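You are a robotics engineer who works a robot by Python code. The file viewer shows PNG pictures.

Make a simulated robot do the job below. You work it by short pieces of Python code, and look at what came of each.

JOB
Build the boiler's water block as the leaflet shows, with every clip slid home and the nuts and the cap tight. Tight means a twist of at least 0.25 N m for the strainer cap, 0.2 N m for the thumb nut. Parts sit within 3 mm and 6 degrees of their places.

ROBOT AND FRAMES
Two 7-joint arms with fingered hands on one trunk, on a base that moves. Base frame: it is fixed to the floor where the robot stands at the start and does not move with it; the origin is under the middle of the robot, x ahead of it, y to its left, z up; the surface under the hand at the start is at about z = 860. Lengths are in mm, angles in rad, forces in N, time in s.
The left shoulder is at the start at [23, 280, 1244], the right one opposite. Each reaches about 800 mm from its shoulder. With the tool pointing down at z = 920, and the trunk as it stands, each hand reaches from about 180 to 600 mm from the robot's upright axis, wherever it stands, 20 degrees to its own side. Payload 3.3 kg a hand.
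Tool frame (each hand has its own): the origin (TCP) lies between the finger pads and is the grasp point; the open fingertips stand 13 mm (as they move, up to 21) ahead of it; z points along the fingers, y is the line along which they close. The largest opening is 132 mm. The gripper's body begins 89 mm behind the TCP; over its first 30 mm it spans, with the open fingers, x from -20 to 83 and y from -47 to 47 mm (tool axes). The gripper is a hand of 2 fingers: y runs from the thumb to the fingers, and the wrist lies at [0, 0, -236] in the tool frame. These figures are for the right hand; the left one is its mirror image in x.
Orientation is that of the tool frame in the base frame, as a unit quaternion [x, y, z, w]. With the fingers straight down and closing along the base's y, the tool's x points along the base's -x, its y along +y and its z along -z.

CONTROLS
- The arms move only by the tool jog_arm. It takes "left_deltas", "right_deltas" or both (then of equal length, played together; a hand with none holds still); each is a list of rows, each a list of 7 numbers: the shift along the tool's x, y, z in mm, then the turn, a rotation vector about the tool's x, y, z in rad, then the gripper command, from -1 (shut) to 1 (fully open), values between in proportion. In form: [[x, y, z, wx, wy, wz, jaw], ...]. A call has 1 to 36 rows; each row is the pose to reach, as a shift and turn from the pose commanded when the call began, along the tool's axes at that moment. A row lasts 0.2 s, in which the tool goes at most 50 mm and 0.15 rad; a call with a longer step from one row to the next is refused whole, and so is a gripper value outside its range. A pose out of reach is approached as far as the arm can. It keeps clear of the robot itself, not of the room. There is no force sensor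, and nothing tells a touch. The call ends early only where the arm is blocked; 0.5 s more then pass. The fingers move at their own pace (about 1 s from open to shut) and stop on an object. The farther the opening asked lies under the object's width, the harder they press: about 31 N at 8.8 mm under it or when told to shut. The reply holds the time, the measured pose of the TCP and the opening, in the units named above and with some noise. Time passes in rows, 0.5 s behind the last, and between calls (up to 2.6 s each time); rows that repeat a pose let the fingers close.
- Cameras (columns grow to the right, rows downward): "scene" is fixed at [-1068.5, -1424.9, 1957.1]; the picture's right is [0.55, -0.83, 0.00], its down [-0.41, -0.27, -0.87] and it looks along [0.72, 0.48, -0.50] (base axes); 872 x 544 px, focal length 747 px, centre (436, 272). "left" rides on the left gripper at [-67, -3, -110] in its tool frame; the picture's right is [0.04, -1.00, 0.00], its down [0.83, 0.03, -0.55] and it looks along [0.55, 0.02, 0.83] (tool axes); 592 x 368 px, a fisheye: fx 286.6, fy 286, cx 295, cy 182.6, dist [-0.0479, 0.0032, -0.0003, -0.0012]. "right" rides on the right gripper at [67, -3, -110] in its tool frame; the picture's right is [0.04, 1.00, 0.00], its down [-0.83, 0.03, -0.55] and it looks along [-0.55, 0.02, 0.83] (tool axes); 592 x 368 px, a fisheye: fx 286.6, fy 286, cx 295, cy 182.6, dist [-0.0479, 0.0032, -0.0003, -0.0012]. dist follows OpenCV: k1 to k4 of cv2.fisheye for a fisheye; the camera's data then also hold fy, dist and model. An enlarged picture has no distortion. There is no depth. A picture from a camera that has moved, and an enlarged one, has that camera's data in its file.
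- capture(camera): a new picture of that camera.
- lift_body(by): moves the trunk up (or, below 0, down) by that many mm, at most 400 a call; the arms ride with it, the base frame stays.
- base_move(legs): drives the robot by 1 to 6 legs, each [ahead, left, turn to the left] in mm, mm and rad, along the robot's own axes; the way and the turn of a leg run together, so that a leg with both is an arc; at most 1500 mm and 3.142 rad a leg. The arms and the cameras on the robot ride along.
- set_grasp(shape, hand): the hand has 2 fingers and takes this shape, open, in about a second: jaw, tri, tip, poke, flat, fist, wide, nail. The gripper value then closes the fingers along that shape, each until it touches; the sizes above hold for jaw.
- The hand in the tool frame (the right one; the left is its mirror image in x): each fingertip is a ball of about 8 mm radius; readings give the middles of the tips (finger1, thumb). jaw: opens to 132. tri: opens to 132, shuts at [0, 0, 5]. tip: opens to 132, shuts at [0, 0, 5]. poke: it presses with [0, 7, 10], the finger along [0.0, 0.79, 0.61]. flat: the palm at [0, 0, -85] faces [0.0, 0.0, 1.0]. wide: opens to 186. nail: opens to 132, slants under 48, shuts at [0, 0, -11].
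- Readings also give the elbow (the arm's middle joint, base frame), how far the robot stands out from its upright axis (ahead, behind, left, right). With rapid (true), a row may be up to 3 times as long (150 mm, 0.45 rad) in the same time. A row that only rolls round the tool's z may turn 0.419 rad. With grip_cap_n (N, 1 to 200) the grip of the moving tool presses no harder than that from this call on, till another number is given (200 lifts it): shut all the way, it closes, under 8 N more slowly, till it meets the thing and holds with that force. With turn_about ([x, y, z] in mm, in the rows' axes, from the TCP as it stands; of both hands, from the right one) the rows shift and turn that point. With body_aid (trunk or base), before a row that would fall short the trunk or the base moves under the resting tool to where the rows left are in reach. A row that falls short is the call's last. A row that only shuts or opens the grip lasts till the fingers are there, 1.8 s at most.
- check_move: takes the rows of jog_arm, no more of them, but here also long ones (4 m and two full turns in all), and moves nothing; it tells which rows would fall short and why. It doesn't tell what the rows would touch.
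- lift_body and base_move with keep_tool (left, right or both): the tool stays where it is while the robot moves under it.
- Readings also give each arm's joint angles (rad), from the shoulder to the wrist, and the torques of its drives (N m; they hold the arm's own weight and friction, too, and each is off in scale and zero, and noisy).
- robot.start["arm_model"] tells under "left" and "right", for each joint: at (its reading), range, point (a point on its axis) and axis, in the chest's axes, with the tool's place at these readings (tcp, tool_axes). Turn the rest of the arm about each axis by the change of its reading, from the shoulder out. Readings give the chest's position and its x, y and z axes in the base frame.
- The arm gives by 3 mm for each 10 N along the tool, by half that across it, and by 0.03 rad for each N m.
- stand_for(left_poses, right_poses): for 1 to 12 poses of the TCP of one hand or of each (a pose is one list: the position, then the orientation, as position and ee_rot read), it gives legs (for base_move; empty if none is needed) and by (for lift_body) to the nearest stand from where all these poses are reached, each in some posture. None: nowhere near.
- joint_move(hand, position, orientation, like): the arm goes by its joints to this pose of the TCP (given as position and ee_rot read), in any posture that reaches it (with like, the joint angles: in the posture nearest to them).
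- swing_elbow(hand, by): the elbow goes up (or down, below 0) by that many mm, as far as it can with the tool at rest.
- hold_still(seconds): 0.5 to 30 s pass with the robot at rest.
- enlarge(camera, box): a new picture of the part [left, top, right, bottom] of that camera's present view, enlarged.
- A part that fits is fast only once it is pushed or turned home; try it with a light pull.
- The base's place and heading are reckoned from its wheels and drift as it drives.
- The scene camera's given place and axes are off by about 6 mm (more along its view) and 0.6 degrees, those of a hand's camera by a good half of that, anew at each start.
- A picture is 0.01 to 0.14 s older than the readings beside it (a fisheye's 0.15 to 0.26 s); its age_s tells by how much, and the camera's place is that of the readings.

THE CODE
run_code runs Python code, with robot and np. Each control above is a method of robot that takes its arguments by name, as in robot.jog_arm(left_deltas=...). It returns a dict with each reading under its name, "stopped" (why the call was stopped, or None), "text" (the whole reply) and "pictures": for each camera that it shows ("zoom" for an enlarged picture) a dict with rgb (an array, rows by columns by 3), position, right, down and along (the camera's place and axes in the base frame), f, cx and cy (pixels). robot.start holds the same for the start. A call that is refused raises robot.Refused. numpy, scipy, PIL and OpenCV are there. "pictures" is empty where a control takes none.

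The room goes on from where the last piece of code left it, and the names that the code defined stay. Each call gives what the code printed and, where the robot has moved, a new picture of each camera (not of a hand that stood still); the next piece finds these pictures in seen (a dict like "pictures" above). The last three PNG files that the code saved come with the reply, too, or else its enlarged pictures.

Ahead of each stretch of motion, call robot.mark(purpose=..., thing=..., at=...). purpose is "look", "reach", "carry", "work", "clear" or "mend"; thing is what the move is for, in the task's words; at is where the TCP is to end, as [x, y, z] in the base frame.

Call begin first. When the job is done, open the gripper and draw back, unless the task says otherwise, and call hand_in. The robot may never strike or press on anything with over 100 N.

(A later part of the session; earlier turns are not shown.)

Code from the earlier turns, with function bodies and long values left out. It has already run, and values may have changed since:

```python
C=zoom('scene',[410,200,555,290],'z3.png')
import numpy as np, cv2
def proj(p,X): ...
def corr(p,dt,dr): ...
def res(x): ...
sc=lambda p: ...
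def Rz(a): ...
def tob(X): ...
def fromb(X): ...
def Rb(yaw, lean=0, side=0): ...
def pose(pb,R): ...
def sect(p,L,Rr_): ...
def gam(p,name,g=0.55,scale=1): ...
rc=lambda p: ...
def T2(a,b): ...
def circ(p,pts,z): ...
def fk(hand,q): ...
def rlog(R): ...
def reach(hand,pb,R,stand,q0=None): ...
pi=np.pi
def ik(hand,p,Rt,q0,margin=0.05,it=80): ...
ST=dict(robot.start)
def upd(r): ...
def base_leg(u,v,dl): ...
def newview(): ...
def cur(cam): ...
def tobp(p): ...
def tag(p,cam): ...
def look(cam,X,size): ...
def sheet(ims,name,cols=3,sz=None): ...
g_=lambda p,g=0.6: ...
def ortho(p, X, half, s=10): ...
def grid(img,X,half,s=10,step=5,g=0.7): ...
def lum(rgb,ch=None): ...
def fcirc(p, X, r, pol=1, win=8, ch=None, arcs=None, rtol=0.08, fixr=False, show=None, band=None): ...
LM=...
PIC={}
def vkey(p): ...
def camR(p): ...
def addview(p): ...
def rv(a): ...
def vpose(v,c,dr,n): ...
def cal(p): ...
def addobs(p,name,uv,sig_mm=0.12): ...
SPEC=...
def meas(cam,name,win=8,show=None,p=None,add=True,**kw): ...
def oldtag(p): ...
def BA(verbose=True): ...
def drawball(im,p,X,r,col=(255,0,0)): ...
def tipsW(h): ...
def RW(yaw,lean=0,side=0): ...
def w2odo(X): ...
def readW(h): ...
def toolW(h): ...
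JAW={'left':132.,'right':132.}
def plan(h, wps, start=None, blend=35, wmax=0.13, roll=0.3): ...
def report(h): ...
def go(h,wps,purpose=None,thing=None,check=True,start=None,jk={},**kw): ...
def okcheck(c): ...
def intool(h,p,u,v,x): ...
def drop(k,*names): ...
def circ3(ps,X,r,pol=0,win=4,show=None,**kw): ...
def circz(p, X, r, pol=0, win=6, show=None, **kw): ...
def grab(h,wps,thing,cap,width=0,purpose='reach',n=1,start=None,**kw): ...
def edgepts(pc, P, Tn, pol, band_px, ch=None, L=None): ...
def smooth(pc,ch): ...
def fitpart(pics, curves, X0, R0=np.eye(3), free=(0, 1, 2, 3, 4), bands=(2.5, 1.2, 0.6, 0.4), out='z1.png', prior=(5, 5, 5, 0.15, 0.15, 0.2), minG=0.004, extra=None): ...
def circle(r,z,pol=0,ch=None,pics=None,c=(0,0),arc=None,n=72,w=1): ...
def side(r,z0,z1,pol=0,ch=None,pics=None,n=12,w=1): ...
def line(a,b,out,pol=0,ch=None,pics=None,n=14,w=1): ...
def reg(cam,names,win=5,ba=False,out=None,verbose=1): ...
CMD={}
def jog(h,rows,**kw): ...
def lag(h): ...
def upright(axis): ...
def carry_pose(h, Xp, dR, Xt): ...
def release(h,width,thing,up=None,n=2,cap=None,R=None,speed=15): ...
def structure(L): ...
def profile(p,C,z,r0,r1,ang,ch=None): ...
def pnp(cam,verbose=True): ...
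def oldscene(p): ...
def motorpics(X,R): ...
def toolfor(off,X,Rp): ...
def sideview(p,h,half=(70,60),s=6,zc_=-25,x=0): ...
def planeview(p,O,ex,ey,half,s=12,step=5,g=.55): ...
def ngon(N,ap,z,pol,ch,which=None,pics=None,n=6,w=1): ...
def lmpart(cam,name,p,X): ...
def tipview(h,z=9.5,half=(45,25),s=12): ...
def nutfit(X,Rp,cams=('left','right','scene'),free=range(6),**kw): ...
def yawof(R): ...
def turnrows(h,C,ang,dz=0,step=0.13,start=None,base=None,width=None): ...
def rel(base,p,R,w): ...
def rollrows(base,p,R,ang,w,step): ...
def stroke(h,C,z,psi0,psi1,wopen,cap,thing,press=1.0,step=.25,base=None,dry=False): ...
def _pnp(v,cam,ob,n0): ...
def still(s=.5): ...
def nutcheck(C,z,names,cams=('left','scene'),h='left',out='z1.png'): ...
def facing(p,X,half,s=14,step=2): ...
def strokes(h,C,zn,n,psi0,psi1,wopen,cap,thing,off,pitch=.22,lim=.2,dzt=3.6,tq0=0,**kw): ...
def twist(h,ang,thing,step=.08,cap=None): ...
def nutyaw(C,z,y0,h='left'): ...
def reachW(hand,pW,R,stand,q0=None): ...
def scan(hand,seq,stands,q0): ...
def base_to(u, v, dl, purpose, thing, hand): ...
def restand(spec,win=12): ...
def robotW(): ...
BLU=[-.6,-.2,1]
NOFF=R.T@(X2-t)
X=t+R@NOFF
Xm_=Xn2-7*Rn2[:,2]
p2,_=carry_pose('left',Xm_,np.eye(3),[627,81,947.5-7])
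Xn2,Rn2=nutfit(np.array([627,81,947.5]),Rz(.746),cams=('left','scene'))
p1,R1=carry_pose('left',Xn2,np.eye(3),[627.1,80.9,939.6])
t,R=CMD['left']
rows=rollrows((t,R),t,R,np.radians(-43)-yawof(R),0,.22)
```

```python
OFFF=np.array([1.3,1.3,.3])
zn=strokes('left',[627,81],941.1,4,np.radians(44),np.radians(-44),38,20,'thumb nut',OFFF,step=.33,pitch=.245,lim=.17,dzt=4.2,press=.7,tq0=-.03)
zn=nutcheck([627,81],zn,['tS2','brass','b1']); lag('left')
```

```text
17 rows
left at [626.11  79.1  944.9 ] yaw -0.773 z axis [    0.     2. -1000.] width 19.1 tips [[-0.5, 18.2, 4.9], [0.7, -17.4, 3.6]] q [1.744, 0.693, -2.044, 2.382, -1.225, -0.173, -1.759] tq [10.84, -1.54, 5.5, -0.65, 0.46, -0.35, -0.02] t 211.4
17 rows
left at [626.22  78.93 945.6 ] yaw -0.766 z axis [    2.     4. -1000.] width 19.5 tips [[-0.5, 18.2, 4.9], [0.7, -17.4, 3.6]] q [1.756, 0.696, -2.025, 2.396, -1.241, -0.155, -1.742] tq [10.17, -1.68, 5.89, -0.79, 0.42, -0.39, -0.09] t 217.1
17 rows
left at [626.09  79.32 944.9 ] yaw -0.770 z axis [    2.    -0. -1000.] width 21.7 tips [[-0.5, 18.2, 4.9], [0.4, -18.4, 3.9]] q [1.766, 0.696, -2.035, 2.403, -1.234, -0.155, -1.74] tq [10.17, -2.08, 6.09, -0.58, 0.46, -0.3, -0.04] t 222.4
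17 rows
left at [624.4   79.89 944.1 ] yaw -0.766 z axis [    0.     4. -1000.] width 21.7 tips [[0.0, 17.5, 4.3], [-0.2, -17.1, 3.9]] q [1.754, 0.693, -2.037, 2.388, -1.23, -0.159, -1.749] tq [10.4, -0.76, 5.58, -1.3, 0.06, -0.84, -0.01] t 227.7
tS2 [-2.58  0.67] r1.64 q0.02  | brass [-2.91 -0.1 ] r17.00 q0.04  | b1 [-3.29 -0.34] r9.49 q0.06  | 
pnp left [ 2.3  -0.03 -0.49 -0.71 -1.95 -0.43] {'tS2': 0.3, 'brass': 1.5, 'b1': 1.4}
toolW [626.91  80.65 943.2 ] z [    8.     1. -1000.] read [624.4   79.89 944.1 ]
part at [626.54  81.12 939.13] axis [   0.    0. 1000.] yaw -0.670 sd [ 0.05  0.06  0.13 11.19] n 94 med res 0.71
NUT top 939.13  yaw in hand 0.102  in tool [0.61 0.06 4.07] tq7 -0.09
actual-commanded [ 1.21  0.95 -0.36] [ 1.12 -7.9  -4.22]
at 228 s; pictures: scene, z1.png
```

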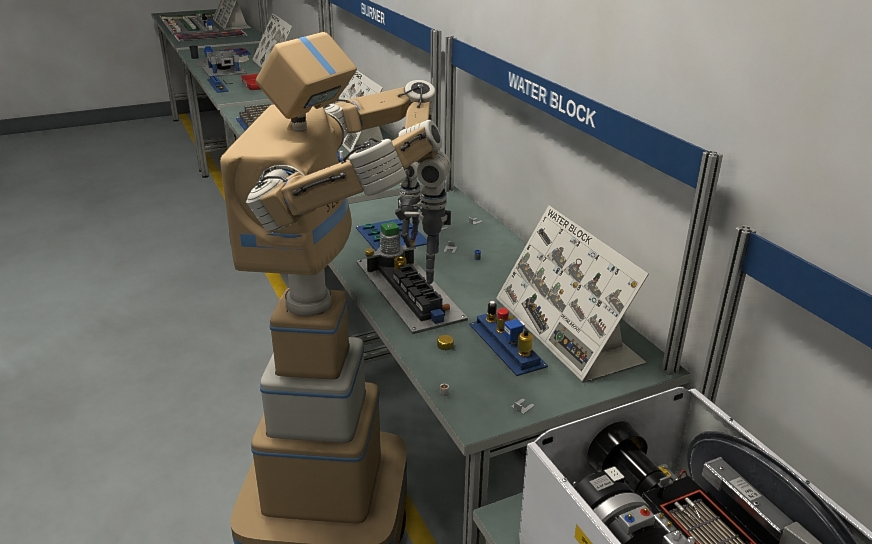

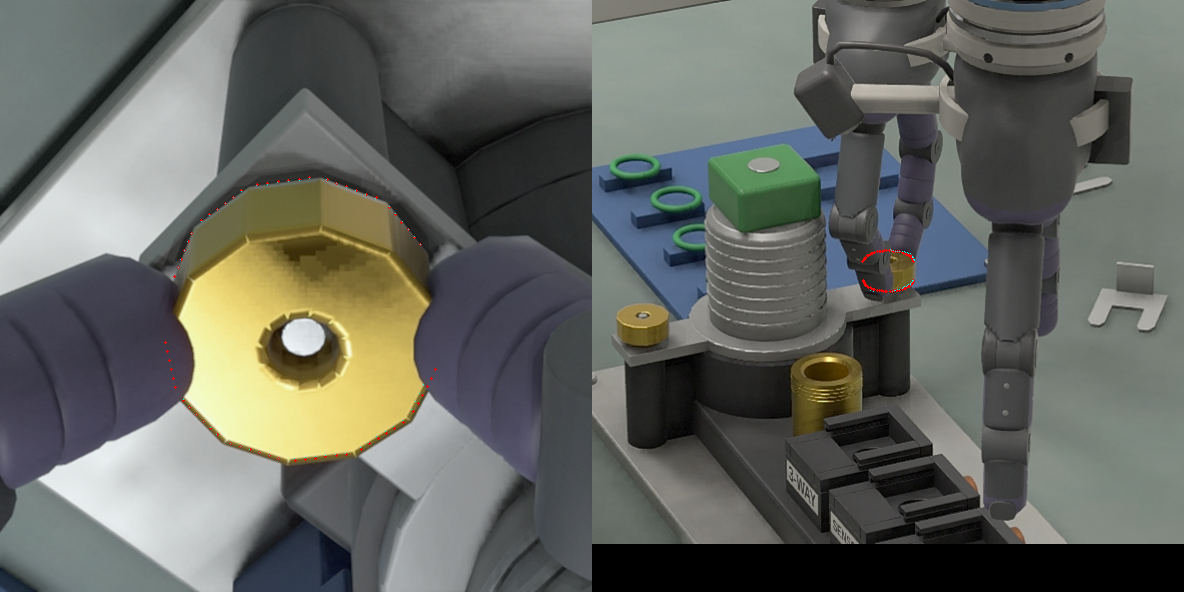

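```python
zn=strokes('left',[627,81],939.7,7,np.radians(44),np.radians(-44),38,20,'thumb nut',OFFF,step=.33,pitch=.245,lim=.14,dzt=4.3,press=.5,tq0=-.04)
zn=nutcheck([627,81],zn,['tS2','brass','b1']); lag('left')
```

```text
17 rows
left at [624.68  79.83 943.9 ] yaw -0.766 z axis [    2.    -2. -1000.] width 21.1 tips [[0.2, 17.6, 5.8], [-0.2, -17.1, 3.9]] q [1.759, 0.698, -2.037, 2.395, -1.23, -0.161, -1.749] tq [11.17, -0.45, 6.12, -0.68, 0.07, -0.92, -0.11] t 233.7
17 rows
left at [624.48  79.59 942.6 ] yaw -0.768 z axis [   -2.     4. -1000.] width 22.2 tips [[0.2, 17.6, 5.8], [-0.2, -18.0, 3.3]] q [1.768, 0.691, -2.044, 2.393, -1.225, -0.154, -1.747] tq [11.19, -1.38, 6.04, -0.71, 0.27, -0.49, 0.02] t 238.9
17 rows
left at [624.79  79.67 942.7 ] yaw -0.766 z axis [    1.     6. -1000.] width 23.1 tips [[0.8, 17.0, 4.7], [-0.2, -18.0, 3.3]] q [1.763, 0.693, -2.037, 2.393, -1.232, -0.154, -1.744] tq [9.97, -1.81, 6.61, -0.41, 0.5, -0.41, -0.01] t 244.0
17 rows
left at [624.75  79.17 942.7 ] yaw -0.763 z axis [    0.     2. -1000.] width 20.7 tips [[0.1, 18.6, 4.8], [-0.2, -18.0, 3.3]] q [1.744, 0.696, -2.033, 2.386, -1.232, -0.169, -1.752] tq [10.79, -0.74, 5.62, -0.24, 0.46, -0.25, -0.02] t 249.4
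17 rows
left at [624.84  79.94 942.4 ] yaw -0.766 z axis [   -2.    -2. -1000.] width 21.9 tips [[0.6, 16.7, 5.0], [-0.2, -18.0, 3.3]] q [1.756, 0.703, -2.033, 2.393, -1.23, -0.161, -1.754] tq [10.13, -1.44, 6.22, -0.24, 0.57, -0.49, -0.06] t 254.8
17 rows
left at [624.08  81.48 942.3 ] yaw -0.773 z axis [   -2.     2. -1000.] width 21.9 tips [[-0.5, 18.6, 3.2], [0.0, -17.3, 4.0]] q [1.745, 0.693, -2.047, 2.384, -1.222, -0.173, -1.761] tq [10.64, -1.33, 5.01, -1.32, -0.71, -0.51, 0.01] t 260.1
17 rows
left at [622.62  79.33 943.  ] yaw -0.770 z axis [   -2.    -2. -1000.] width 22.3 tips [[-0.5, 18.6, 3.2], [0.0, -17.3, 4.0]] q [1.768, 0.695, -2.058, 2.389, -1.21, -0.162, -1.759] tq [11.31, -0.29, 5.61, -1.52, -0.57, -0.96, 0.04] t 265.3
tS2 [-1.42 -2.64] r1.62 q0.03  | brass [-0.52 -1.89] r16.86 q0.05  | b1 [-1.11 -1.86] r9.40 q0.06  | 
pnp left [ 1.    1.73  0.47  1.55 -0.77 -0.16] {'tS2': 0.2, 'brass': 1.5, 'b1': 1.3}
toolW [626.81  80.43 941.21] z [   -2.    -1. -1000.] read [622.62  79.33 943.  ]
part at [626.7   81.11 937.46] axis [   0.    0. 1000.] yaw -0.667 sd [ 0.05  0.06  0.12 10.98] n 94 med res 0.75
NUT top 937.46  yaw in hand 0.104  in tool [0.55 0.42 3.74] tq7 -0.03
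actual-commanded [ 1.11  0.73 -0.52] [-1.16  1.97 -3.84]
at 266 s; pictures: scene, z1.png
```

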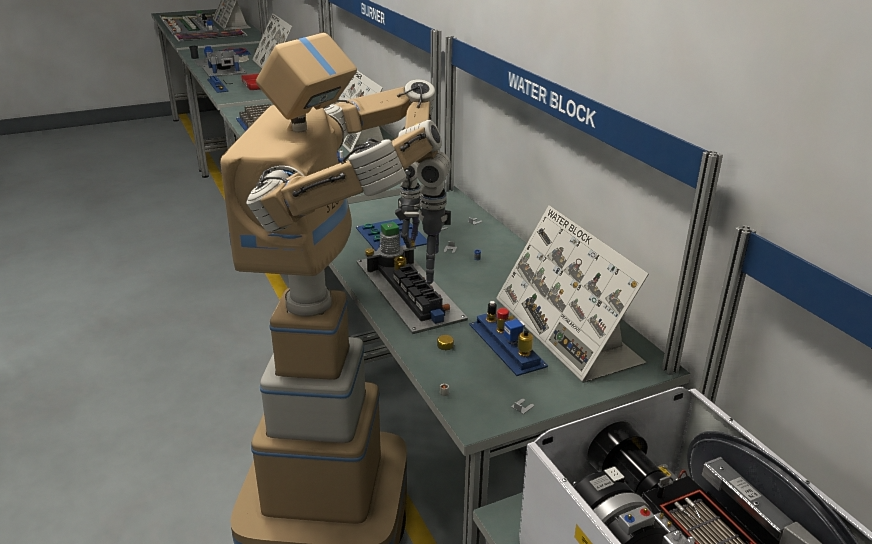

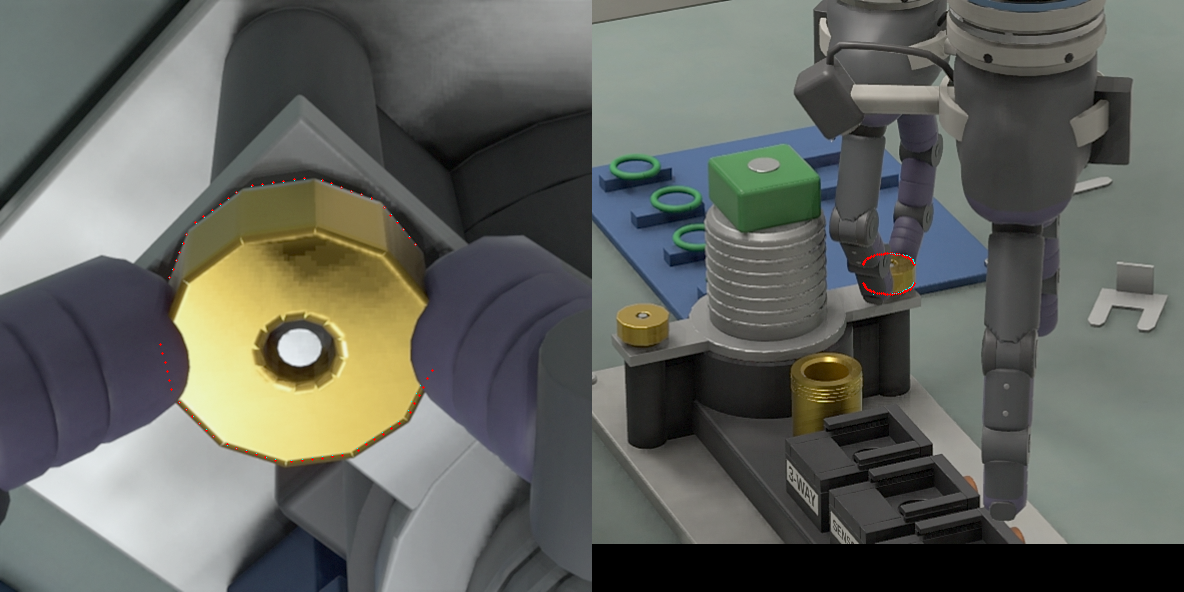

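```python
zprev=zn; zest=938.0
for i in range(4):
    strokes('left',[627,81],zest,1,np.radians(44),np.radians(-44),38,200,'thumb nut',OFFF,step=.25,dzt=4.3,press=.4)
    tq=ST['left_joint torques'][6]
    zn=nutcheck([627,81],zprev-.24,['tS2','brass','b1']); lag('left'); zest=max(937.5,zest-.24)
    done=(tq+ST['left_joint torques'][6])/2<-.13 or zprev-zn<.1; zprev=zn
    if done: break
```

```text
18 rows
left at [622.95  79.55 943.2 ] yaw -0.768 z axis [    4.     2. -1000.] width 21.4 tips [[-0.5, 18.3, 5.8], [0.0, -17.3, 4.0]] q [1.752, 0.693, -2.046, 2.391, -1.223, -0.171, -1.751] tq [10.67, -1.63, 5.28, -0.84, -0.64, -0.28, -0.06] t 271.3
tS2 [-1.29 -1.12] r1.63 q0.03  | brass [-1.33 -1.66] r16.96 q0.05  | b1 [-1.62 -1.86] r9.49 q0.06  | 
pnp left [ 1.04  1.36 -0.35  0.43 -0.77 -1.13] {'tS2': 0.2, 'brass': 1.2, 'b1': 1.1}
toolW [626.99  80.63 941.33] z [    6.     1. -1000.] read [622.95  79.55 943.1 ]
part at [626.52  81.19 936.96] axis [   0.    0. 1000.] yaw -0.685 sd [ 0.05  0.06  0.12 10.98] n 96 med res 0.79
NUT top 936.96  yaw in hand 0.085  in tool [0.74 0.05 4.36] tq7 0.03
actual-commanded [ 1.29  0.93 -0.27] [ 1.17 -6.03 -1.61]
18 rows
left at [625.4   79.83 941.8 ] yaw -0.771 z axis [    4.    -0. -1000.] width 22.6 tips [[0.1, 16.5, 4.2], [0.0, -17.3, 4.0]] q [1.765, 0.693, -2.053, 2.395, -1.22, -0.166, -1.752] tq [11.46, -1.29, 5.84, -1.57, 0.04, -1.1, -0.06] t 277.6
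tS2 [-1.63 -0.41] r1.63 q0.03  | brass [-1.94 -1.43] r17.03 q0.05  | b1 [-2.14 -1.8 ] r9.52 q0.04  | 
pnp left [ 1.26  0.94 -0.69  0.53 -1.23 -2.  ] {'tS2': 0.3, 'brass': 1.2, 'b1': 1.1}
toolW [627.    81.25 940.58] z [    6.     0. -1000.] read [625.4   79.83 941.8 ]
part at [626.51  81.18 936.71] axis [   0.    0. 1000.] yaw -0.690 sd [ 0.05  0.06  0.12 11.09] n 96 med res 0.78
NUT top 936.71  yaw in hand 0.082  in tool [ 0.31 -0.4   3.87] tq7 -0.06
actual-commanded [ 1.3   1.55 -0.78] [ 0.44 -5.63 -4.28]
18 rows
left at [625.02  80.41 942.5 ] yaw -0.768 z axis [    0.     0. -1000.] width 21.7 tips [[0.0, 17.8, 3.6], [0.0, -17.3, 4.0]] q [1.77, 0.689, -2.054, 2.393, -1.215, -0.161, -1.747] tq [11.1, -1.87, 5.43, -0.12, 0.3, -0.4, 0.02] t 283.8
tS2 [-2.34 -0.41] r1.63 q0.01  | brass [-2.14 -1.04] r17.01 q0.06  | b1 [-2.49 -1.33] r9.52 q0.06  | 
pnp left [ 1.73  0.58 -0.35  0.69 -1.68 -2.15] {'tS2': 0.3, 'brass': 1.5, 'b1': 1.4}
toolW [626.87  80.66 941.06] z [    2.     0. -1000.] read [625.07  80.33 942.5 ]
part at [626.65  81.25 936.47] axis [   0.    0. 1000.] yaw -0.693 sd [ 0.05  0.06  0.12 11.  ] n 93 med res 0.77
NUT top 936.47  yaw in hand 0.074  in tool [0.57 0.27 4.59] tq7 0.01
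actual-commanded [ 1.17  0.96 -0.06] [ 0.41 -2.48  0.98]
18 rows
left at [625.07  80.33 942.3 ] yaw -0.766 z axis [    0.     2. -1000.] width 19.1 tips [[-0.1, 18.1, 4.8], [0.0, -17.3, 4.0]] q [1.759, 0.693, -2.035, 2.395, -1.234, -0.157, -1.742] tq [9.66, -0.6, 5.01, -0.6, -0.49, -0.36, -0.09] t 289.8
tS2 [-1.8  -0.55] r1.63 q0.02  | brass [-1.02 -0.83] r16.91 q0.05  | b1 [-1.37 -0.91] r9.40 q0.06  | 
pnp left [ 1.17  0.48  0.07  0.45 -0.93 -2.41] {'tS2': 0.3, 'brass': 1.4, 'b1': 1.3}
toolW [626.73  80.59 940.76] z [    4.     4. -1000.] read [625.07  80.33 942.3 ]
part at [626.56  81.16 936.16] axis [   0.    0. 1000.] yaw -0.694 sd [ 0.05  0.06  0.12 11.26] n 95 med res 0.80
NUT top 936.16  yaw in hand 0.072  in tool [0.52 0.27 4.61] tq7 0.01
actual-commanded [ 1.03  0.89 -0.34] [ 4.03 -4.4   2.78]
at 290 s; pictures: scene, left, z1.png
```

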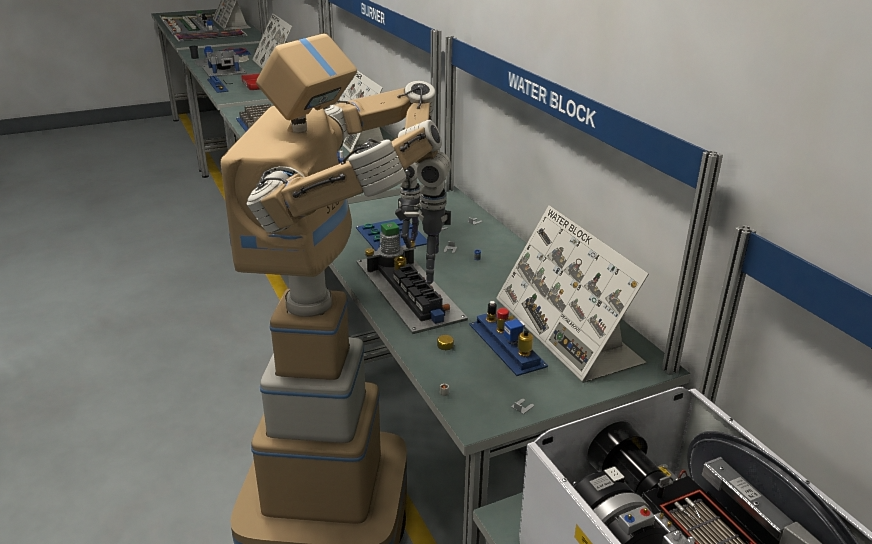

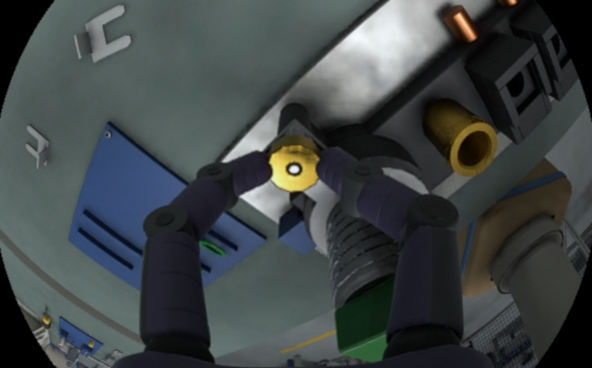

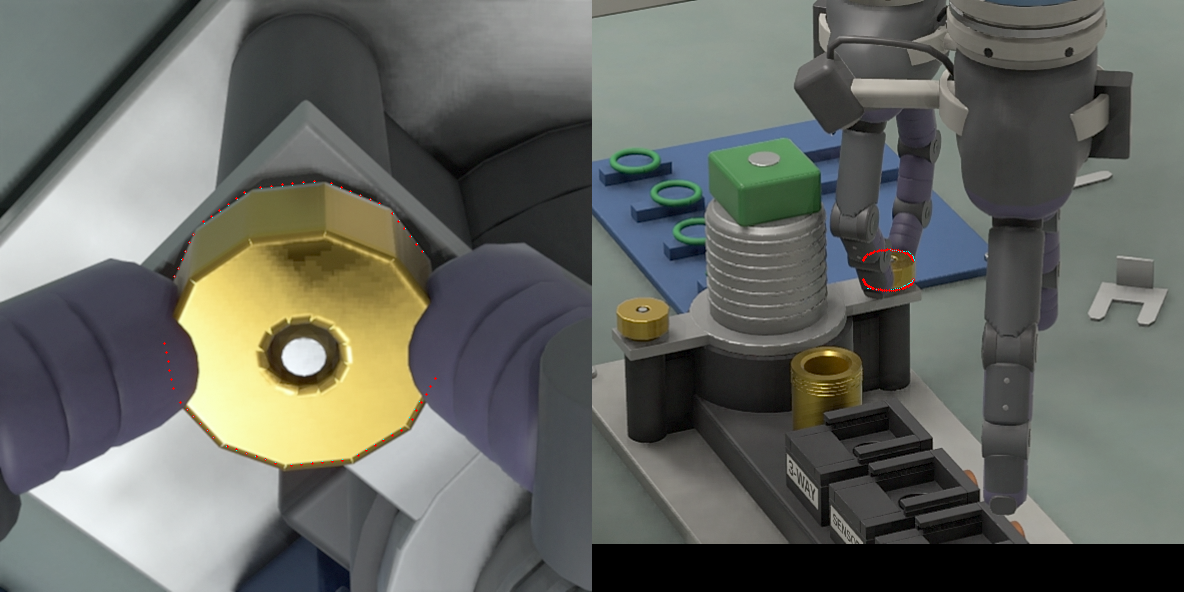

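```python
base=(CMD['left'][0]+OFFF,CMD['left'][1])
stroke('left',[627,81],937.3+4.2,np.radians(46),np.radians(24),38,200,'thumb nut',base=base,press=.3,step=.15)
for i in range(3):
    if ST['left_joint torques'][6]<-.15: break
    twist('left',-np.radians(22),'thumb nut',step=.15)
still(); print(ST['left_joint torques']); t,R=toolW('left'); reg('left',['tS2','brass','sFL']); yF=nutyaw([627,81],937.2,yawof(R)+.05); lag('left')
```

```text
15 rows
left at [625.42  78.88 941.9 ] yaw 0.419 z axis [    0.     0. -1000.] width 21.0 tips [[-0.1, 18.1, 4.8], [0.0, -17.3, 4.0]] q [1.744, 0.702, -2.016, 2.391, -1.248, -0.159, -0.562] tq [10.7, -0.62, 5.99, -0.59, 0.21, -0.37, -0.08] t 295.4
left at [625.22  79.   941.8 ] yaw 0.041 z axis [   -3.     1. -1000.] width 21.0 tips [[-0.1, 18.1, 4.8], [0.0, -17.3, 4.0]] q [1.745, 0.696, -2.033, 2.388, -1.232, -0.168, -0.946] tq [10.96, -0.59, 6.11, 0.14, 0.17, -0.37, -0.03] t 296.6
left at [625.23  79.36 941.8 ] yaw -0.349 z axis [   -0.     2. -1000.] width 21.1 tips [[-0.3, 17.5, 4.4], [0.0, -17.3, 4.0]] q [1.738, 0.702, -2.023, 2.389, -1.241, -0.169, -1.337] tq [10.41, -0.39, 5.3, -0.37, -0.55, -0.37, -0.15] t 297.7
left at [625.22  79.   941.6 ] yaw -0.726 z axis [    2.     4. -1000.] width 21.1 tips [[0.1, 18.0, 4.8], [0.0, -17.3, 4.0]] q [1.73, 0.7, -2.012, 2.391, -1.251, -0.171, -1.707] tq [10.56, -1.21, 5.25, -0.55, 0.21, -0.41, -0.3] t 298.8
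[10.98, -1.22, 5.96, -0.73, 0.31, -0.41, -0.18]
tS2 [-2.04 -0.3 ] r1.63 q0.00  | brass [-1.4   0.11] r16.94 q0.05  | sFL [ 3.69 -2.02] r2.97 q0.10 DROPPED | 
pnp left [ 1.38 -0.27  0.36  0.73 -1.61 -1.06] {'tS2': 0.1, 'brass': 0.1}
toolW [627.    81.   940.01] z [    5.    -0. -1000.] read [625.22  79.   941.6 ]
part at [626.3   81.61 935.35] axis [   0.    0. 1000.] yaw -0.592 sd [ 0.06  0.07  0.14 10.11] n 56 med res 0.39
   nut yaw -0.592 hand 5.557 in tool [ 0.95 -0.02  4.65] tq [0.31, -0.41, -0.18]
actual-commanded [ 1.3   1.3  -0.89] [-0.11 -5.2   6.63]
at 299 s; pictures: scene, z1.png
```

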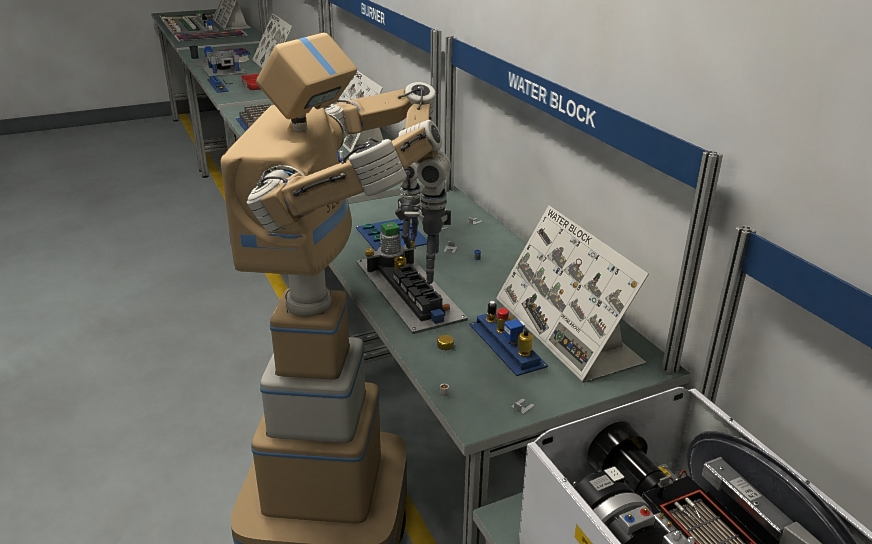

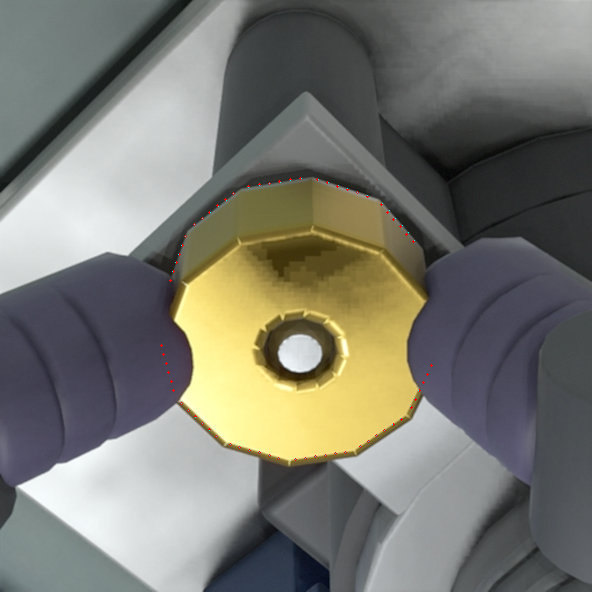

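```python
base=(CMD['left'][0]+OFFF,CMD['left'][1]); p0=yF+pi/3+.06
stroke('left',[627,81],937.0+4.3,p0,p0-np.radians(20),38,200,'thumb nut',base=base,press=.3,step=.1)
still(); print(ST['left_joint torques']); reg('left',['sFL','brass','sNL']); yF=nutyaw([627,81],937.0,yF-.2); lag('left')
twist('left',-np.radians(12),'thumb nut',step=.08)
still(); print(ST['left_joint torques']); reg('left',['sFL','brass','sNL']); yF=nutyaw([627,81],937.0,yF-.15); lag('left')
```

```text
15 rows
left at [625.64  78.91 940.7 ] yaw 0.176 z axis [   -3.    -3. -1000.] width 21.2 tips [[0.4, 18.2, 4.2], [0.0, -17.3, 4.0]] q [1.754, 0.702, -2.028, 2.395, -1.234, -0.159, -0.81] tq [9.03, -2.25, 5.24, 0.69, 0.21, 0.29, -0.37] t 304.1
[9.45, -1.21, 5.03, 1.21, 0.32, 0.4, -0.25]
sFL [-0.53 -1.23] r2.41 q0.00  | brass [-0.99 -1.84] r17.07 q0.05  | sNL [-1.02 -1.22] r2.34 q0.02  | 
pnp left [ 0.2   1.2  -0.48  0.87 -0.76 -0.39] {'sFL': 0.1, 'brass': 0.1, 'sNL': 0.2}
toolW [627.12  80.58 940.74] z [   -0.    -2. -1000.] read [625.5   78.94 940.7 ]
part at [626.23  80.79 935.8 ] axis [   0.    0. 1000.] yaw -0.760 sd [ 0.08  0.04  0.16 10.79] n 57 med res 0.45
   nut yaw -0.760 hand 0.174 in tool [0.84 0.37 4.95] tq [0.32, 0.4, -0.25]
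actual-commanded [1.42 0.88 0.04] [-1.85  0.13  7.61]
left at [625.22  79.   940.9 ] yaw -0.034 z axis [    1.    -4. -1000.] width 21.2 tips [[0.4, 18.2, 4.2], [0.0, -17.3, 4.0]] q [1.751, 0.703, -2.023, 2.402, -1.241, -0.166, -1.011] tq [9.57, -0.84, 4.42, 0.95, -0.33, 0.48, -0.43] t 305.9
[10.91, -0.73, 4.44, -0.73, -1.3, -0.55, -0.04]
sFL [-2.37 -0.37] r2.40 q0.00  | brass [-2.89 -0.32] r17.47 q0.29 DROPPED | sNL [-2.47  0.62] r2.34 q0.04  | 
pnp left [ 2.53  0.51  0.25  0.65 -1.8   5.96] {'sFL': 0.2, 'sNL': 0.1}
toolW [625.89  80.49 940.88] z [    2.    -2. -1000.] read [622.17  78.92 942.7 ]
part at [626.28  80.87 935.69] axis [   0.    0. 1000.] yaw -0.907 sd [ 0.08  0.03  0.15 10.38] n 56 med res 0.46
   nut yaw -0.907 hand 6.245 in tool [-0.36  0.41  5.19] tq [-1.3, -0.55, -0.04]
actual-commanded [0.19 0.79 0.18] [-2.48 -2.26  5.4 ]
at 306 s; pictures: scene, left, z1.png
```

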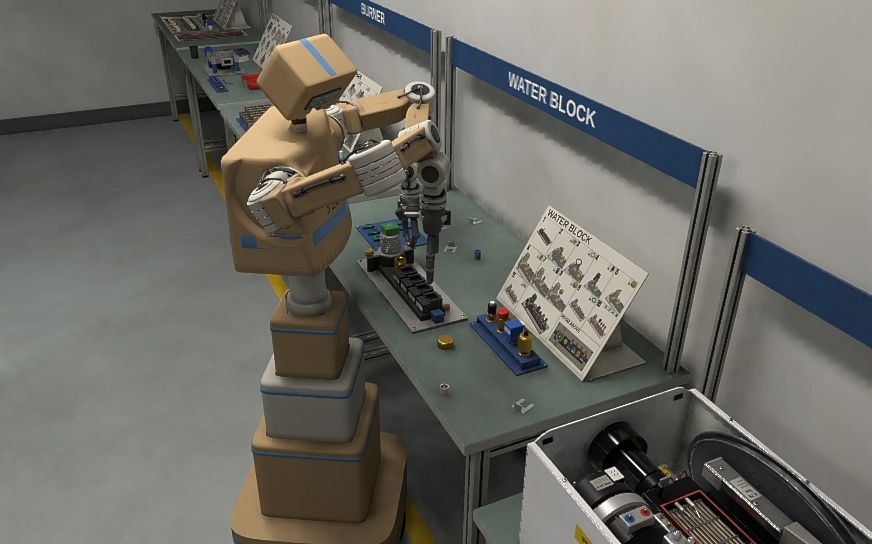

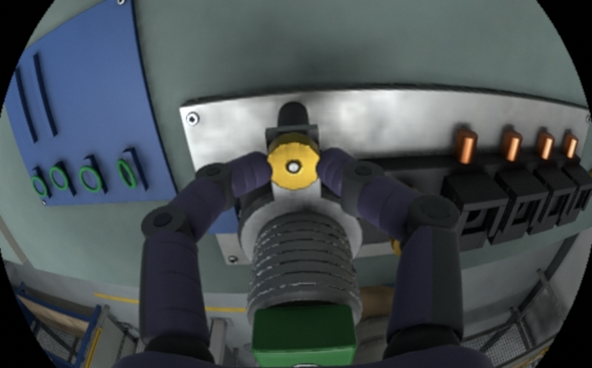

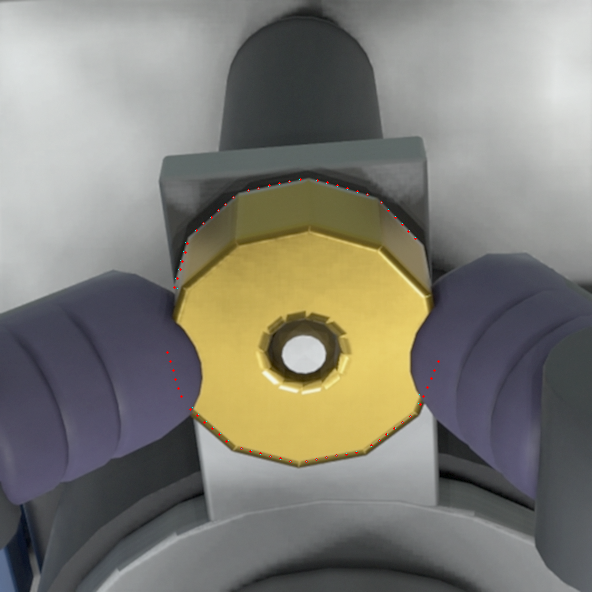

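```python
BA(1)
sh=[]; pt=PIC['E','right','turb']; pts_=look('scene',[452,-522,868],50)
Xt,rs,e=circ3([pt,pts_],[452,-522,876],8,1,show=sh); print('turbine inner',Xt,rs,e)
print('turbine outer',fcirc(cal(pt),Xt,10.3,-1,show=sh,win=1))
print('strainer',LM['str'],fcirc(cal(PIC['E2','str']),LM['str'],10.3,-1,ch=BLU,show=sh,win=2),fcirc(cal(PIC['E2','str']),LM['str'],7,0,show=sh,win=2))
pb_=PIC['E','left','brassin']
print('brass',LM['brass'],'chamfer',fcirc(cal(pb_),LM['brass'],12.4,1,show=sh,win=1),'bore',circz(pb_,[561,6,928],11,1,show=sh,win=1.5))
sheet(sh,'z1.png',6)
sheet([facing(pts_,Xt-[0,0,10],(20,20),s=12),facing(oldscene(C),LM['str']-[0,0,14],(20,20),s=12),facing(look('scene',[539,-347,868],50),np.array([539,-347,868.]),(25,20),s=12),grid(ortho(cal(pb_),[561,6,890],20,12),[561,6,890],20,12,step=2),g_(PIC['E2','str']).resize((480,480))],'z2.png',3)
```

```text
rms 0.32 worst [(('left', 1), 'shaft', np.float64(1.8)), (('scene', 0), 'brass', np.float64(1.1)), (('right', 0), 'brass', np.float64(1.0)), (('right', 0), 'studN', np.float64(1.0))]
left [-1.03 -0.5   1.46] [2.99 3.3  3.97] sd [0.24 0.9  1.33] [0.89 0.94 1.22]
right [ 0.74 -0.44 -1.86] [-4.81 -6.31 -0.21] sd [0.57 1.08 1.37] [1.46 1.5  1.6 ]
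scene [-3.39  5.78 -1.25] [  5.1  -12.35  -4.45] sd [2.29 1.44 3.07] [0.83 1.43 0.59]
stand 0 [-0.61  0.26  0.18 -0.  ]
stand 1 [-0.63 -1.29 13.41  0.01]
stand 2 [-0.01 -0.73 24.77 -0.01]
('left', 102) [ 1.07 -0.32  0.5  -0.23 -2.19  5.61]
('right', 0) [-0.    0.   -0.31  1.74 -2.62 -0.  ]
('right', 1) [-0.03  0.72 -0.27 -0.28  0.48  1.5 ]
('right', 4) [-0.15 -0.3  -0.36 -1.32  0.69 -0.7 ]
('right', 5) [-0.29 -0.29 -0.24 -1.4   0.78 -0.72]
('right', 7) [-0.19  0.14  0.61  0.51 -0.59 -0.71]
('right', 9) [-0.37  0.09  0.62  0.49  0.63 -0.14]
('right', 12) [-0.37  0.19  0.58  0.65  0.62 -0.09]
('right', 17) [ 0.41 -0.24 -0.98 -1.14 -0.3  -0.41]
('right', 21) [ 0.38  0.04  0.02  0.32 -1.45  0.66]
('right', 31) [ 0.3   0.09  0.1   0.67 -1.12 -0.22]
('right', 62) [-0.09 -0.34  0.42 -0.53  1.38 -0.78]
turbine inner [ 449.16 -523.77  877.34] [7.95, 7.81] [0.01, 0.01]
turbine outer (array([ 449.21, -523.94,  877.34]), np.float64(10.329951269833728), np.float64(0.04387930287796623))
strainer [831.18  32.21 885.63] (array([831.18,  32.22, 885.63]), np.float64(10.315797372911035), np.float64(0.00665609571708138)) (array([831.48,  32.43, 885.63]), np.float64(6.973217809758889), np.float64(0.007846487786636007))
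brass [561.01   5.96 929.61] chamfer (array([561.11,   5.99, 929.61]), np.float64(12.447968382934528), np.float64(0.04404699132763871)) bore (np.float64(929.74), np.float64(12.44), array([ 0.07, -0.05]))
elev 38.10214254232891
elev 27.780451783155268
elev 34.43982971623054
at 306 s; pictures: z1.png, z2.png
```

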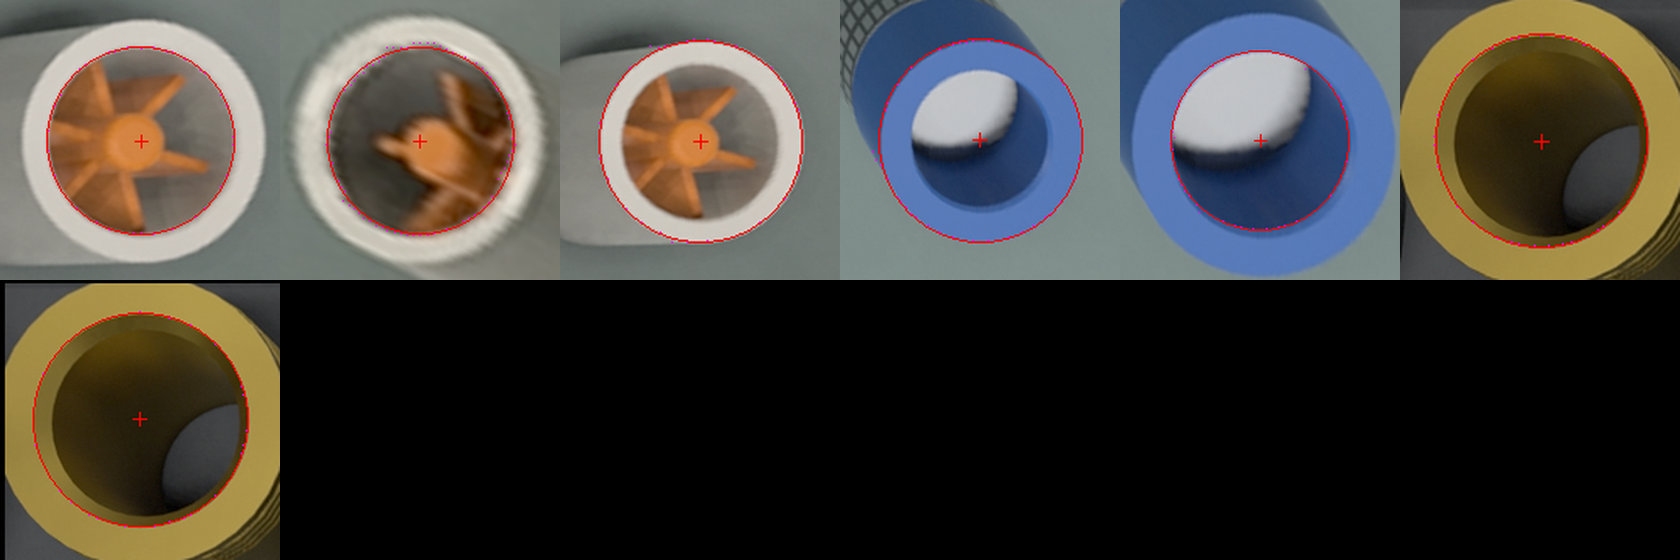

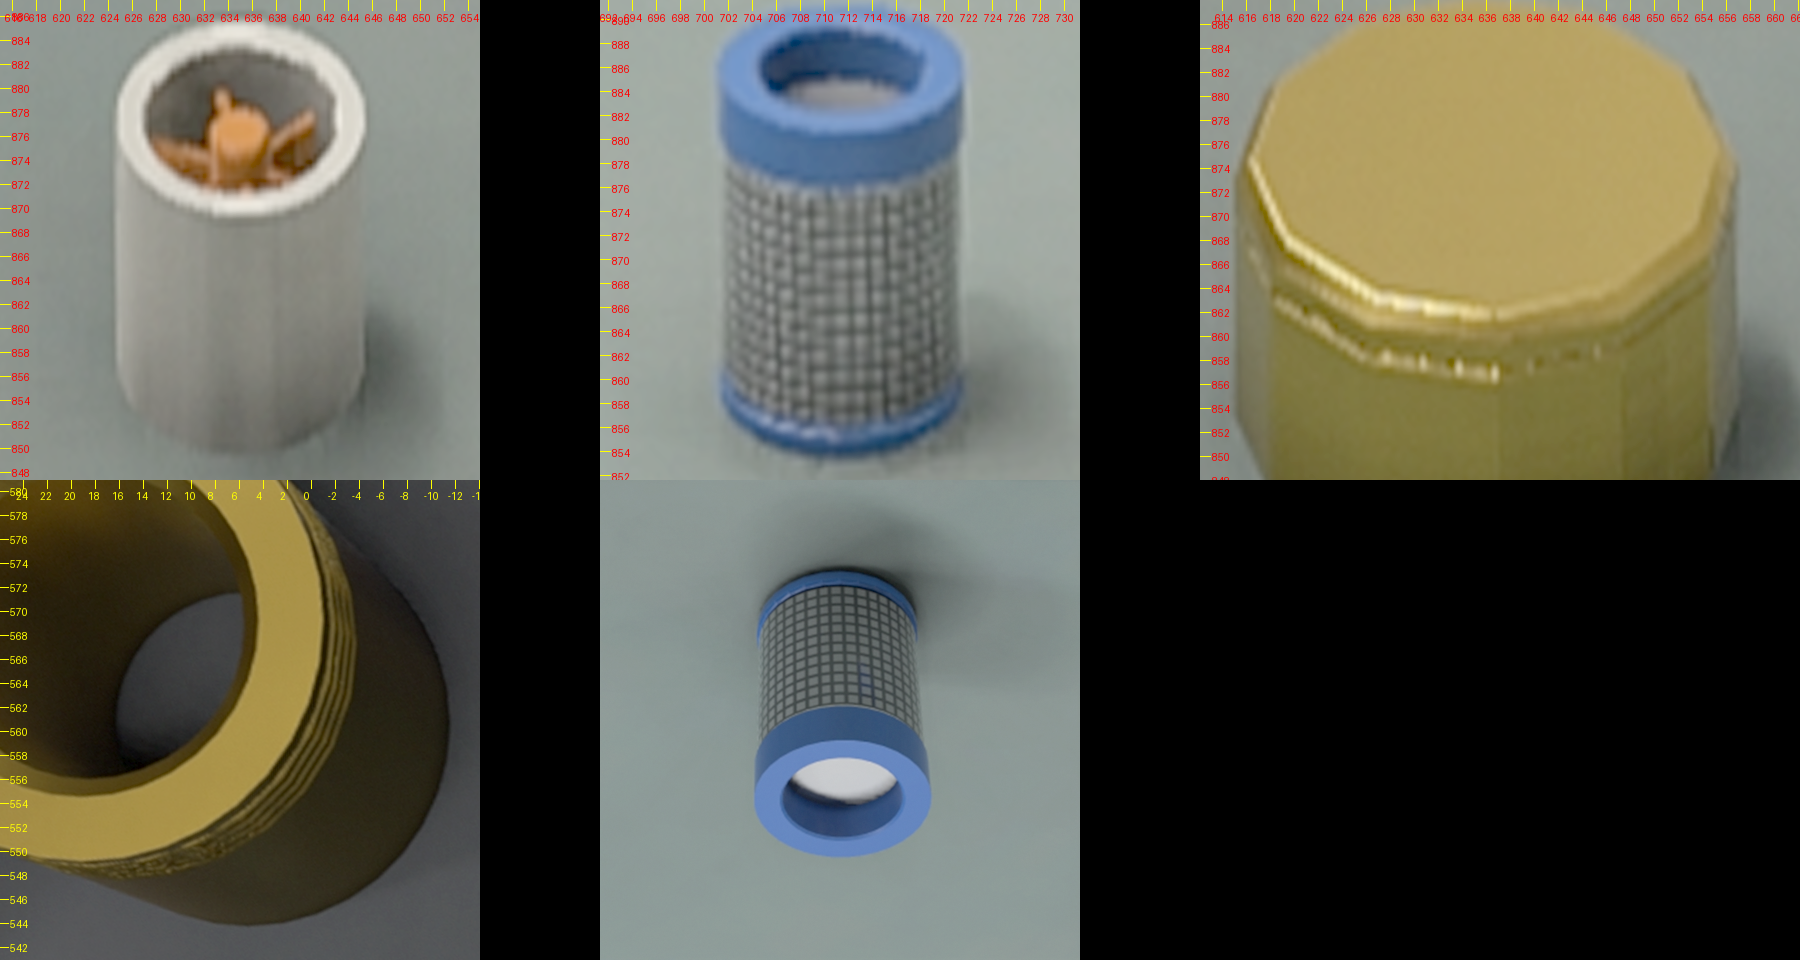

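```python
def jog2(L,Rr_,**kw):
    n=max(len(L),len(Rr_)); L=L+[L[-1]]*(n-len(L)); Rr_=Rr_+[Rr_[-1]]*(n-len(Rr_))
    c=robot.check_move(left_deltas=L,right_deltas=Rr_)
    if not okcheck(c): print(c['text']); raise RuntimeError('check')
    for h in('left','right'):
        if h not in CMD: CMD[h]=toolW(h)
    r=upd(robot.jog_arm(left_deltas=L,right_deltas=Rr_,**kw)); newview()
    for h,rows in(('left',L),('right',Rr_)):
        t,R=CMD[h]; CMD[h]=(t+R@np.array(rows[-1][:3]),R@rv(rows[-1][3:6])); JAW[h]=(rows[-1][6]+1)*66; report(h)
    return r
LM['turb']=np.array([449.2,-523.85,877.3]); SPEC['turb']=dict(r=10.33,pol=-1,rtol=.03); addobs(pt,'turb',proj(cal(pt),LM['turb'])); addobs(pts_,'turb',proj(cal(pts_),LM['turb']))
release('left',42,'thumb nut',up=[6,0,24],n=1,speed=15)
t,R=toolW('left')
L,_=plan('left',[(t+[60,-10,12],RW(.2),42,30),(LM['str']+[0,0,38],RW(.7),40,32)],blend=40)
Rr_,_=plan('right',[(LM['turb']+[0,0,38],RW(.4),40,30)])
robot.mark(purpose='reach',thing='flow turbine and strainer',at=[float(x) for x in w2odo(LM['turb']+[0,0,38])])
jog2(L,Rr_); still()
```

```text
left at [633.1   80.44 966.29] yaw -0.046 z axis [    1.    -4. -1000.] width 43.8 tips [[0.6, 29.1, 5.4], [-0.4, -29.9, 4.3]] q [1.827, 0.733, -1.984, 2.421, -1.269, -0.068, -1.023] tq [10.16, -0.83, 5.03, -0.57, -0.05, -0.02, 0.0] t 308.5
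left at [831.34  31.58 921.79] yaw 0.700 z axis [    2.     7. -1000.] width 40.1 tips [[0.3, 27.7, 5.0], [-0.6, -29.6, 5.3]] q [1.67, 0.536, -2.059, 1.288, -1.169, 0.19, -1.147] tq [13.91, -0.38, 5.11, -1.39, -0.04, -0.04, -0.01] t 311.8
right at [ 447.89 -524.25  917.99] yaw 0.400 z axis [    1.    -2. -1000.] width 38.6 tips [[0.1, 28.4, 5.6], [-0.2, -27.8, 4.6]] q [1.782, 0.717, -2.218, 1.632, -1.047, 0.117, -0.026] tq [13.81, -0.57, 4.31, -0.87, -0.09, -0.06, 0.05] t 311.8
at 312 s; pictures: scene, right, left
```

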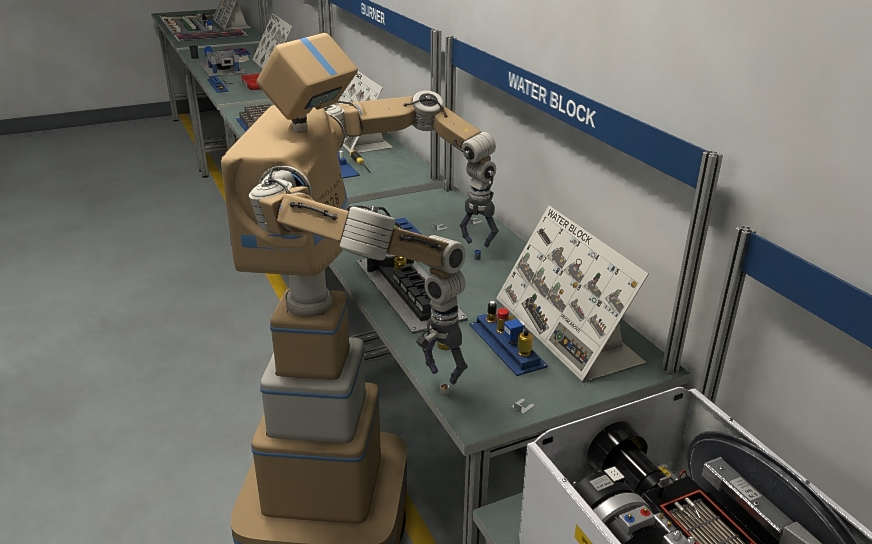

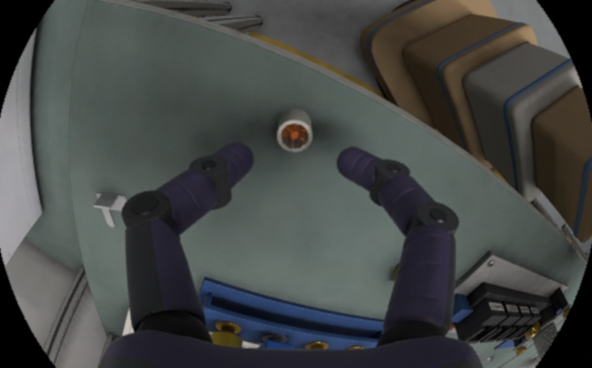

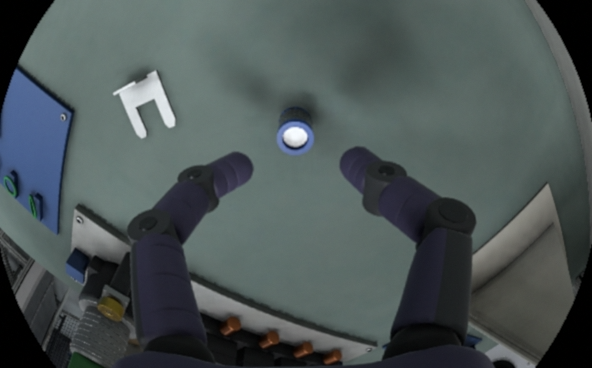

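```python
reg('left',['str','tS2','sFL','sFR']); lag('left')
reg('right',['turb','sNR']); lag('right')
PIC['E3','clip1']=look('left',[778,132,862],80)
sheet([sideview(look('scene',toolW(h)[0],60),h,half=(50,35),zc_=-5,s=8) for h in('left','right')]+[tipview(h,z=8,s=9) for h in('left','right')],'z1.png',2)
```

```text
str [0.29 0.14] r10.34 q0.04  | tS2 [-0.04  0.33] r1.63 q0.03  | sFL [-0.35  0.1 ] r2.33 q0.04  | sFR [ 0.05 -0.1 ] r2.19 q0.08 DROPPED | 
pnp left [-0.42 -0.33 -0.27  0.24 -0.41 -1.34] {'str': 0.1, 'tS2': 0.4, 'sFL': 0.3}
toolW [831.06  32.06 921.99] z [    3.     9. -1000.] read [831.26  31.52 921.79]
actual-commanded [ 1.47  0.6  -0.2 ] [ 4.84 -5.36 -4.67]
turb [ 1.53 -1.37] r10.34 q0.04  | sNR [ 1.69 -1.29] r2.28 q0.04  | 
pnp right [-1.19  1.21 -0.25  0.95  1.11  0.9 ] {'turb': 0.1, 'sNR': 0.0}
toolW [ 447.66 -523.79  918.33] z [   -0.     0. -1000.] read [ 447.81 -524.3   917.89]
actual-commanded [-1.54  0.06  3.03] [0.11 0.09 0.32]
at 312 s; pictures: z1.png
```

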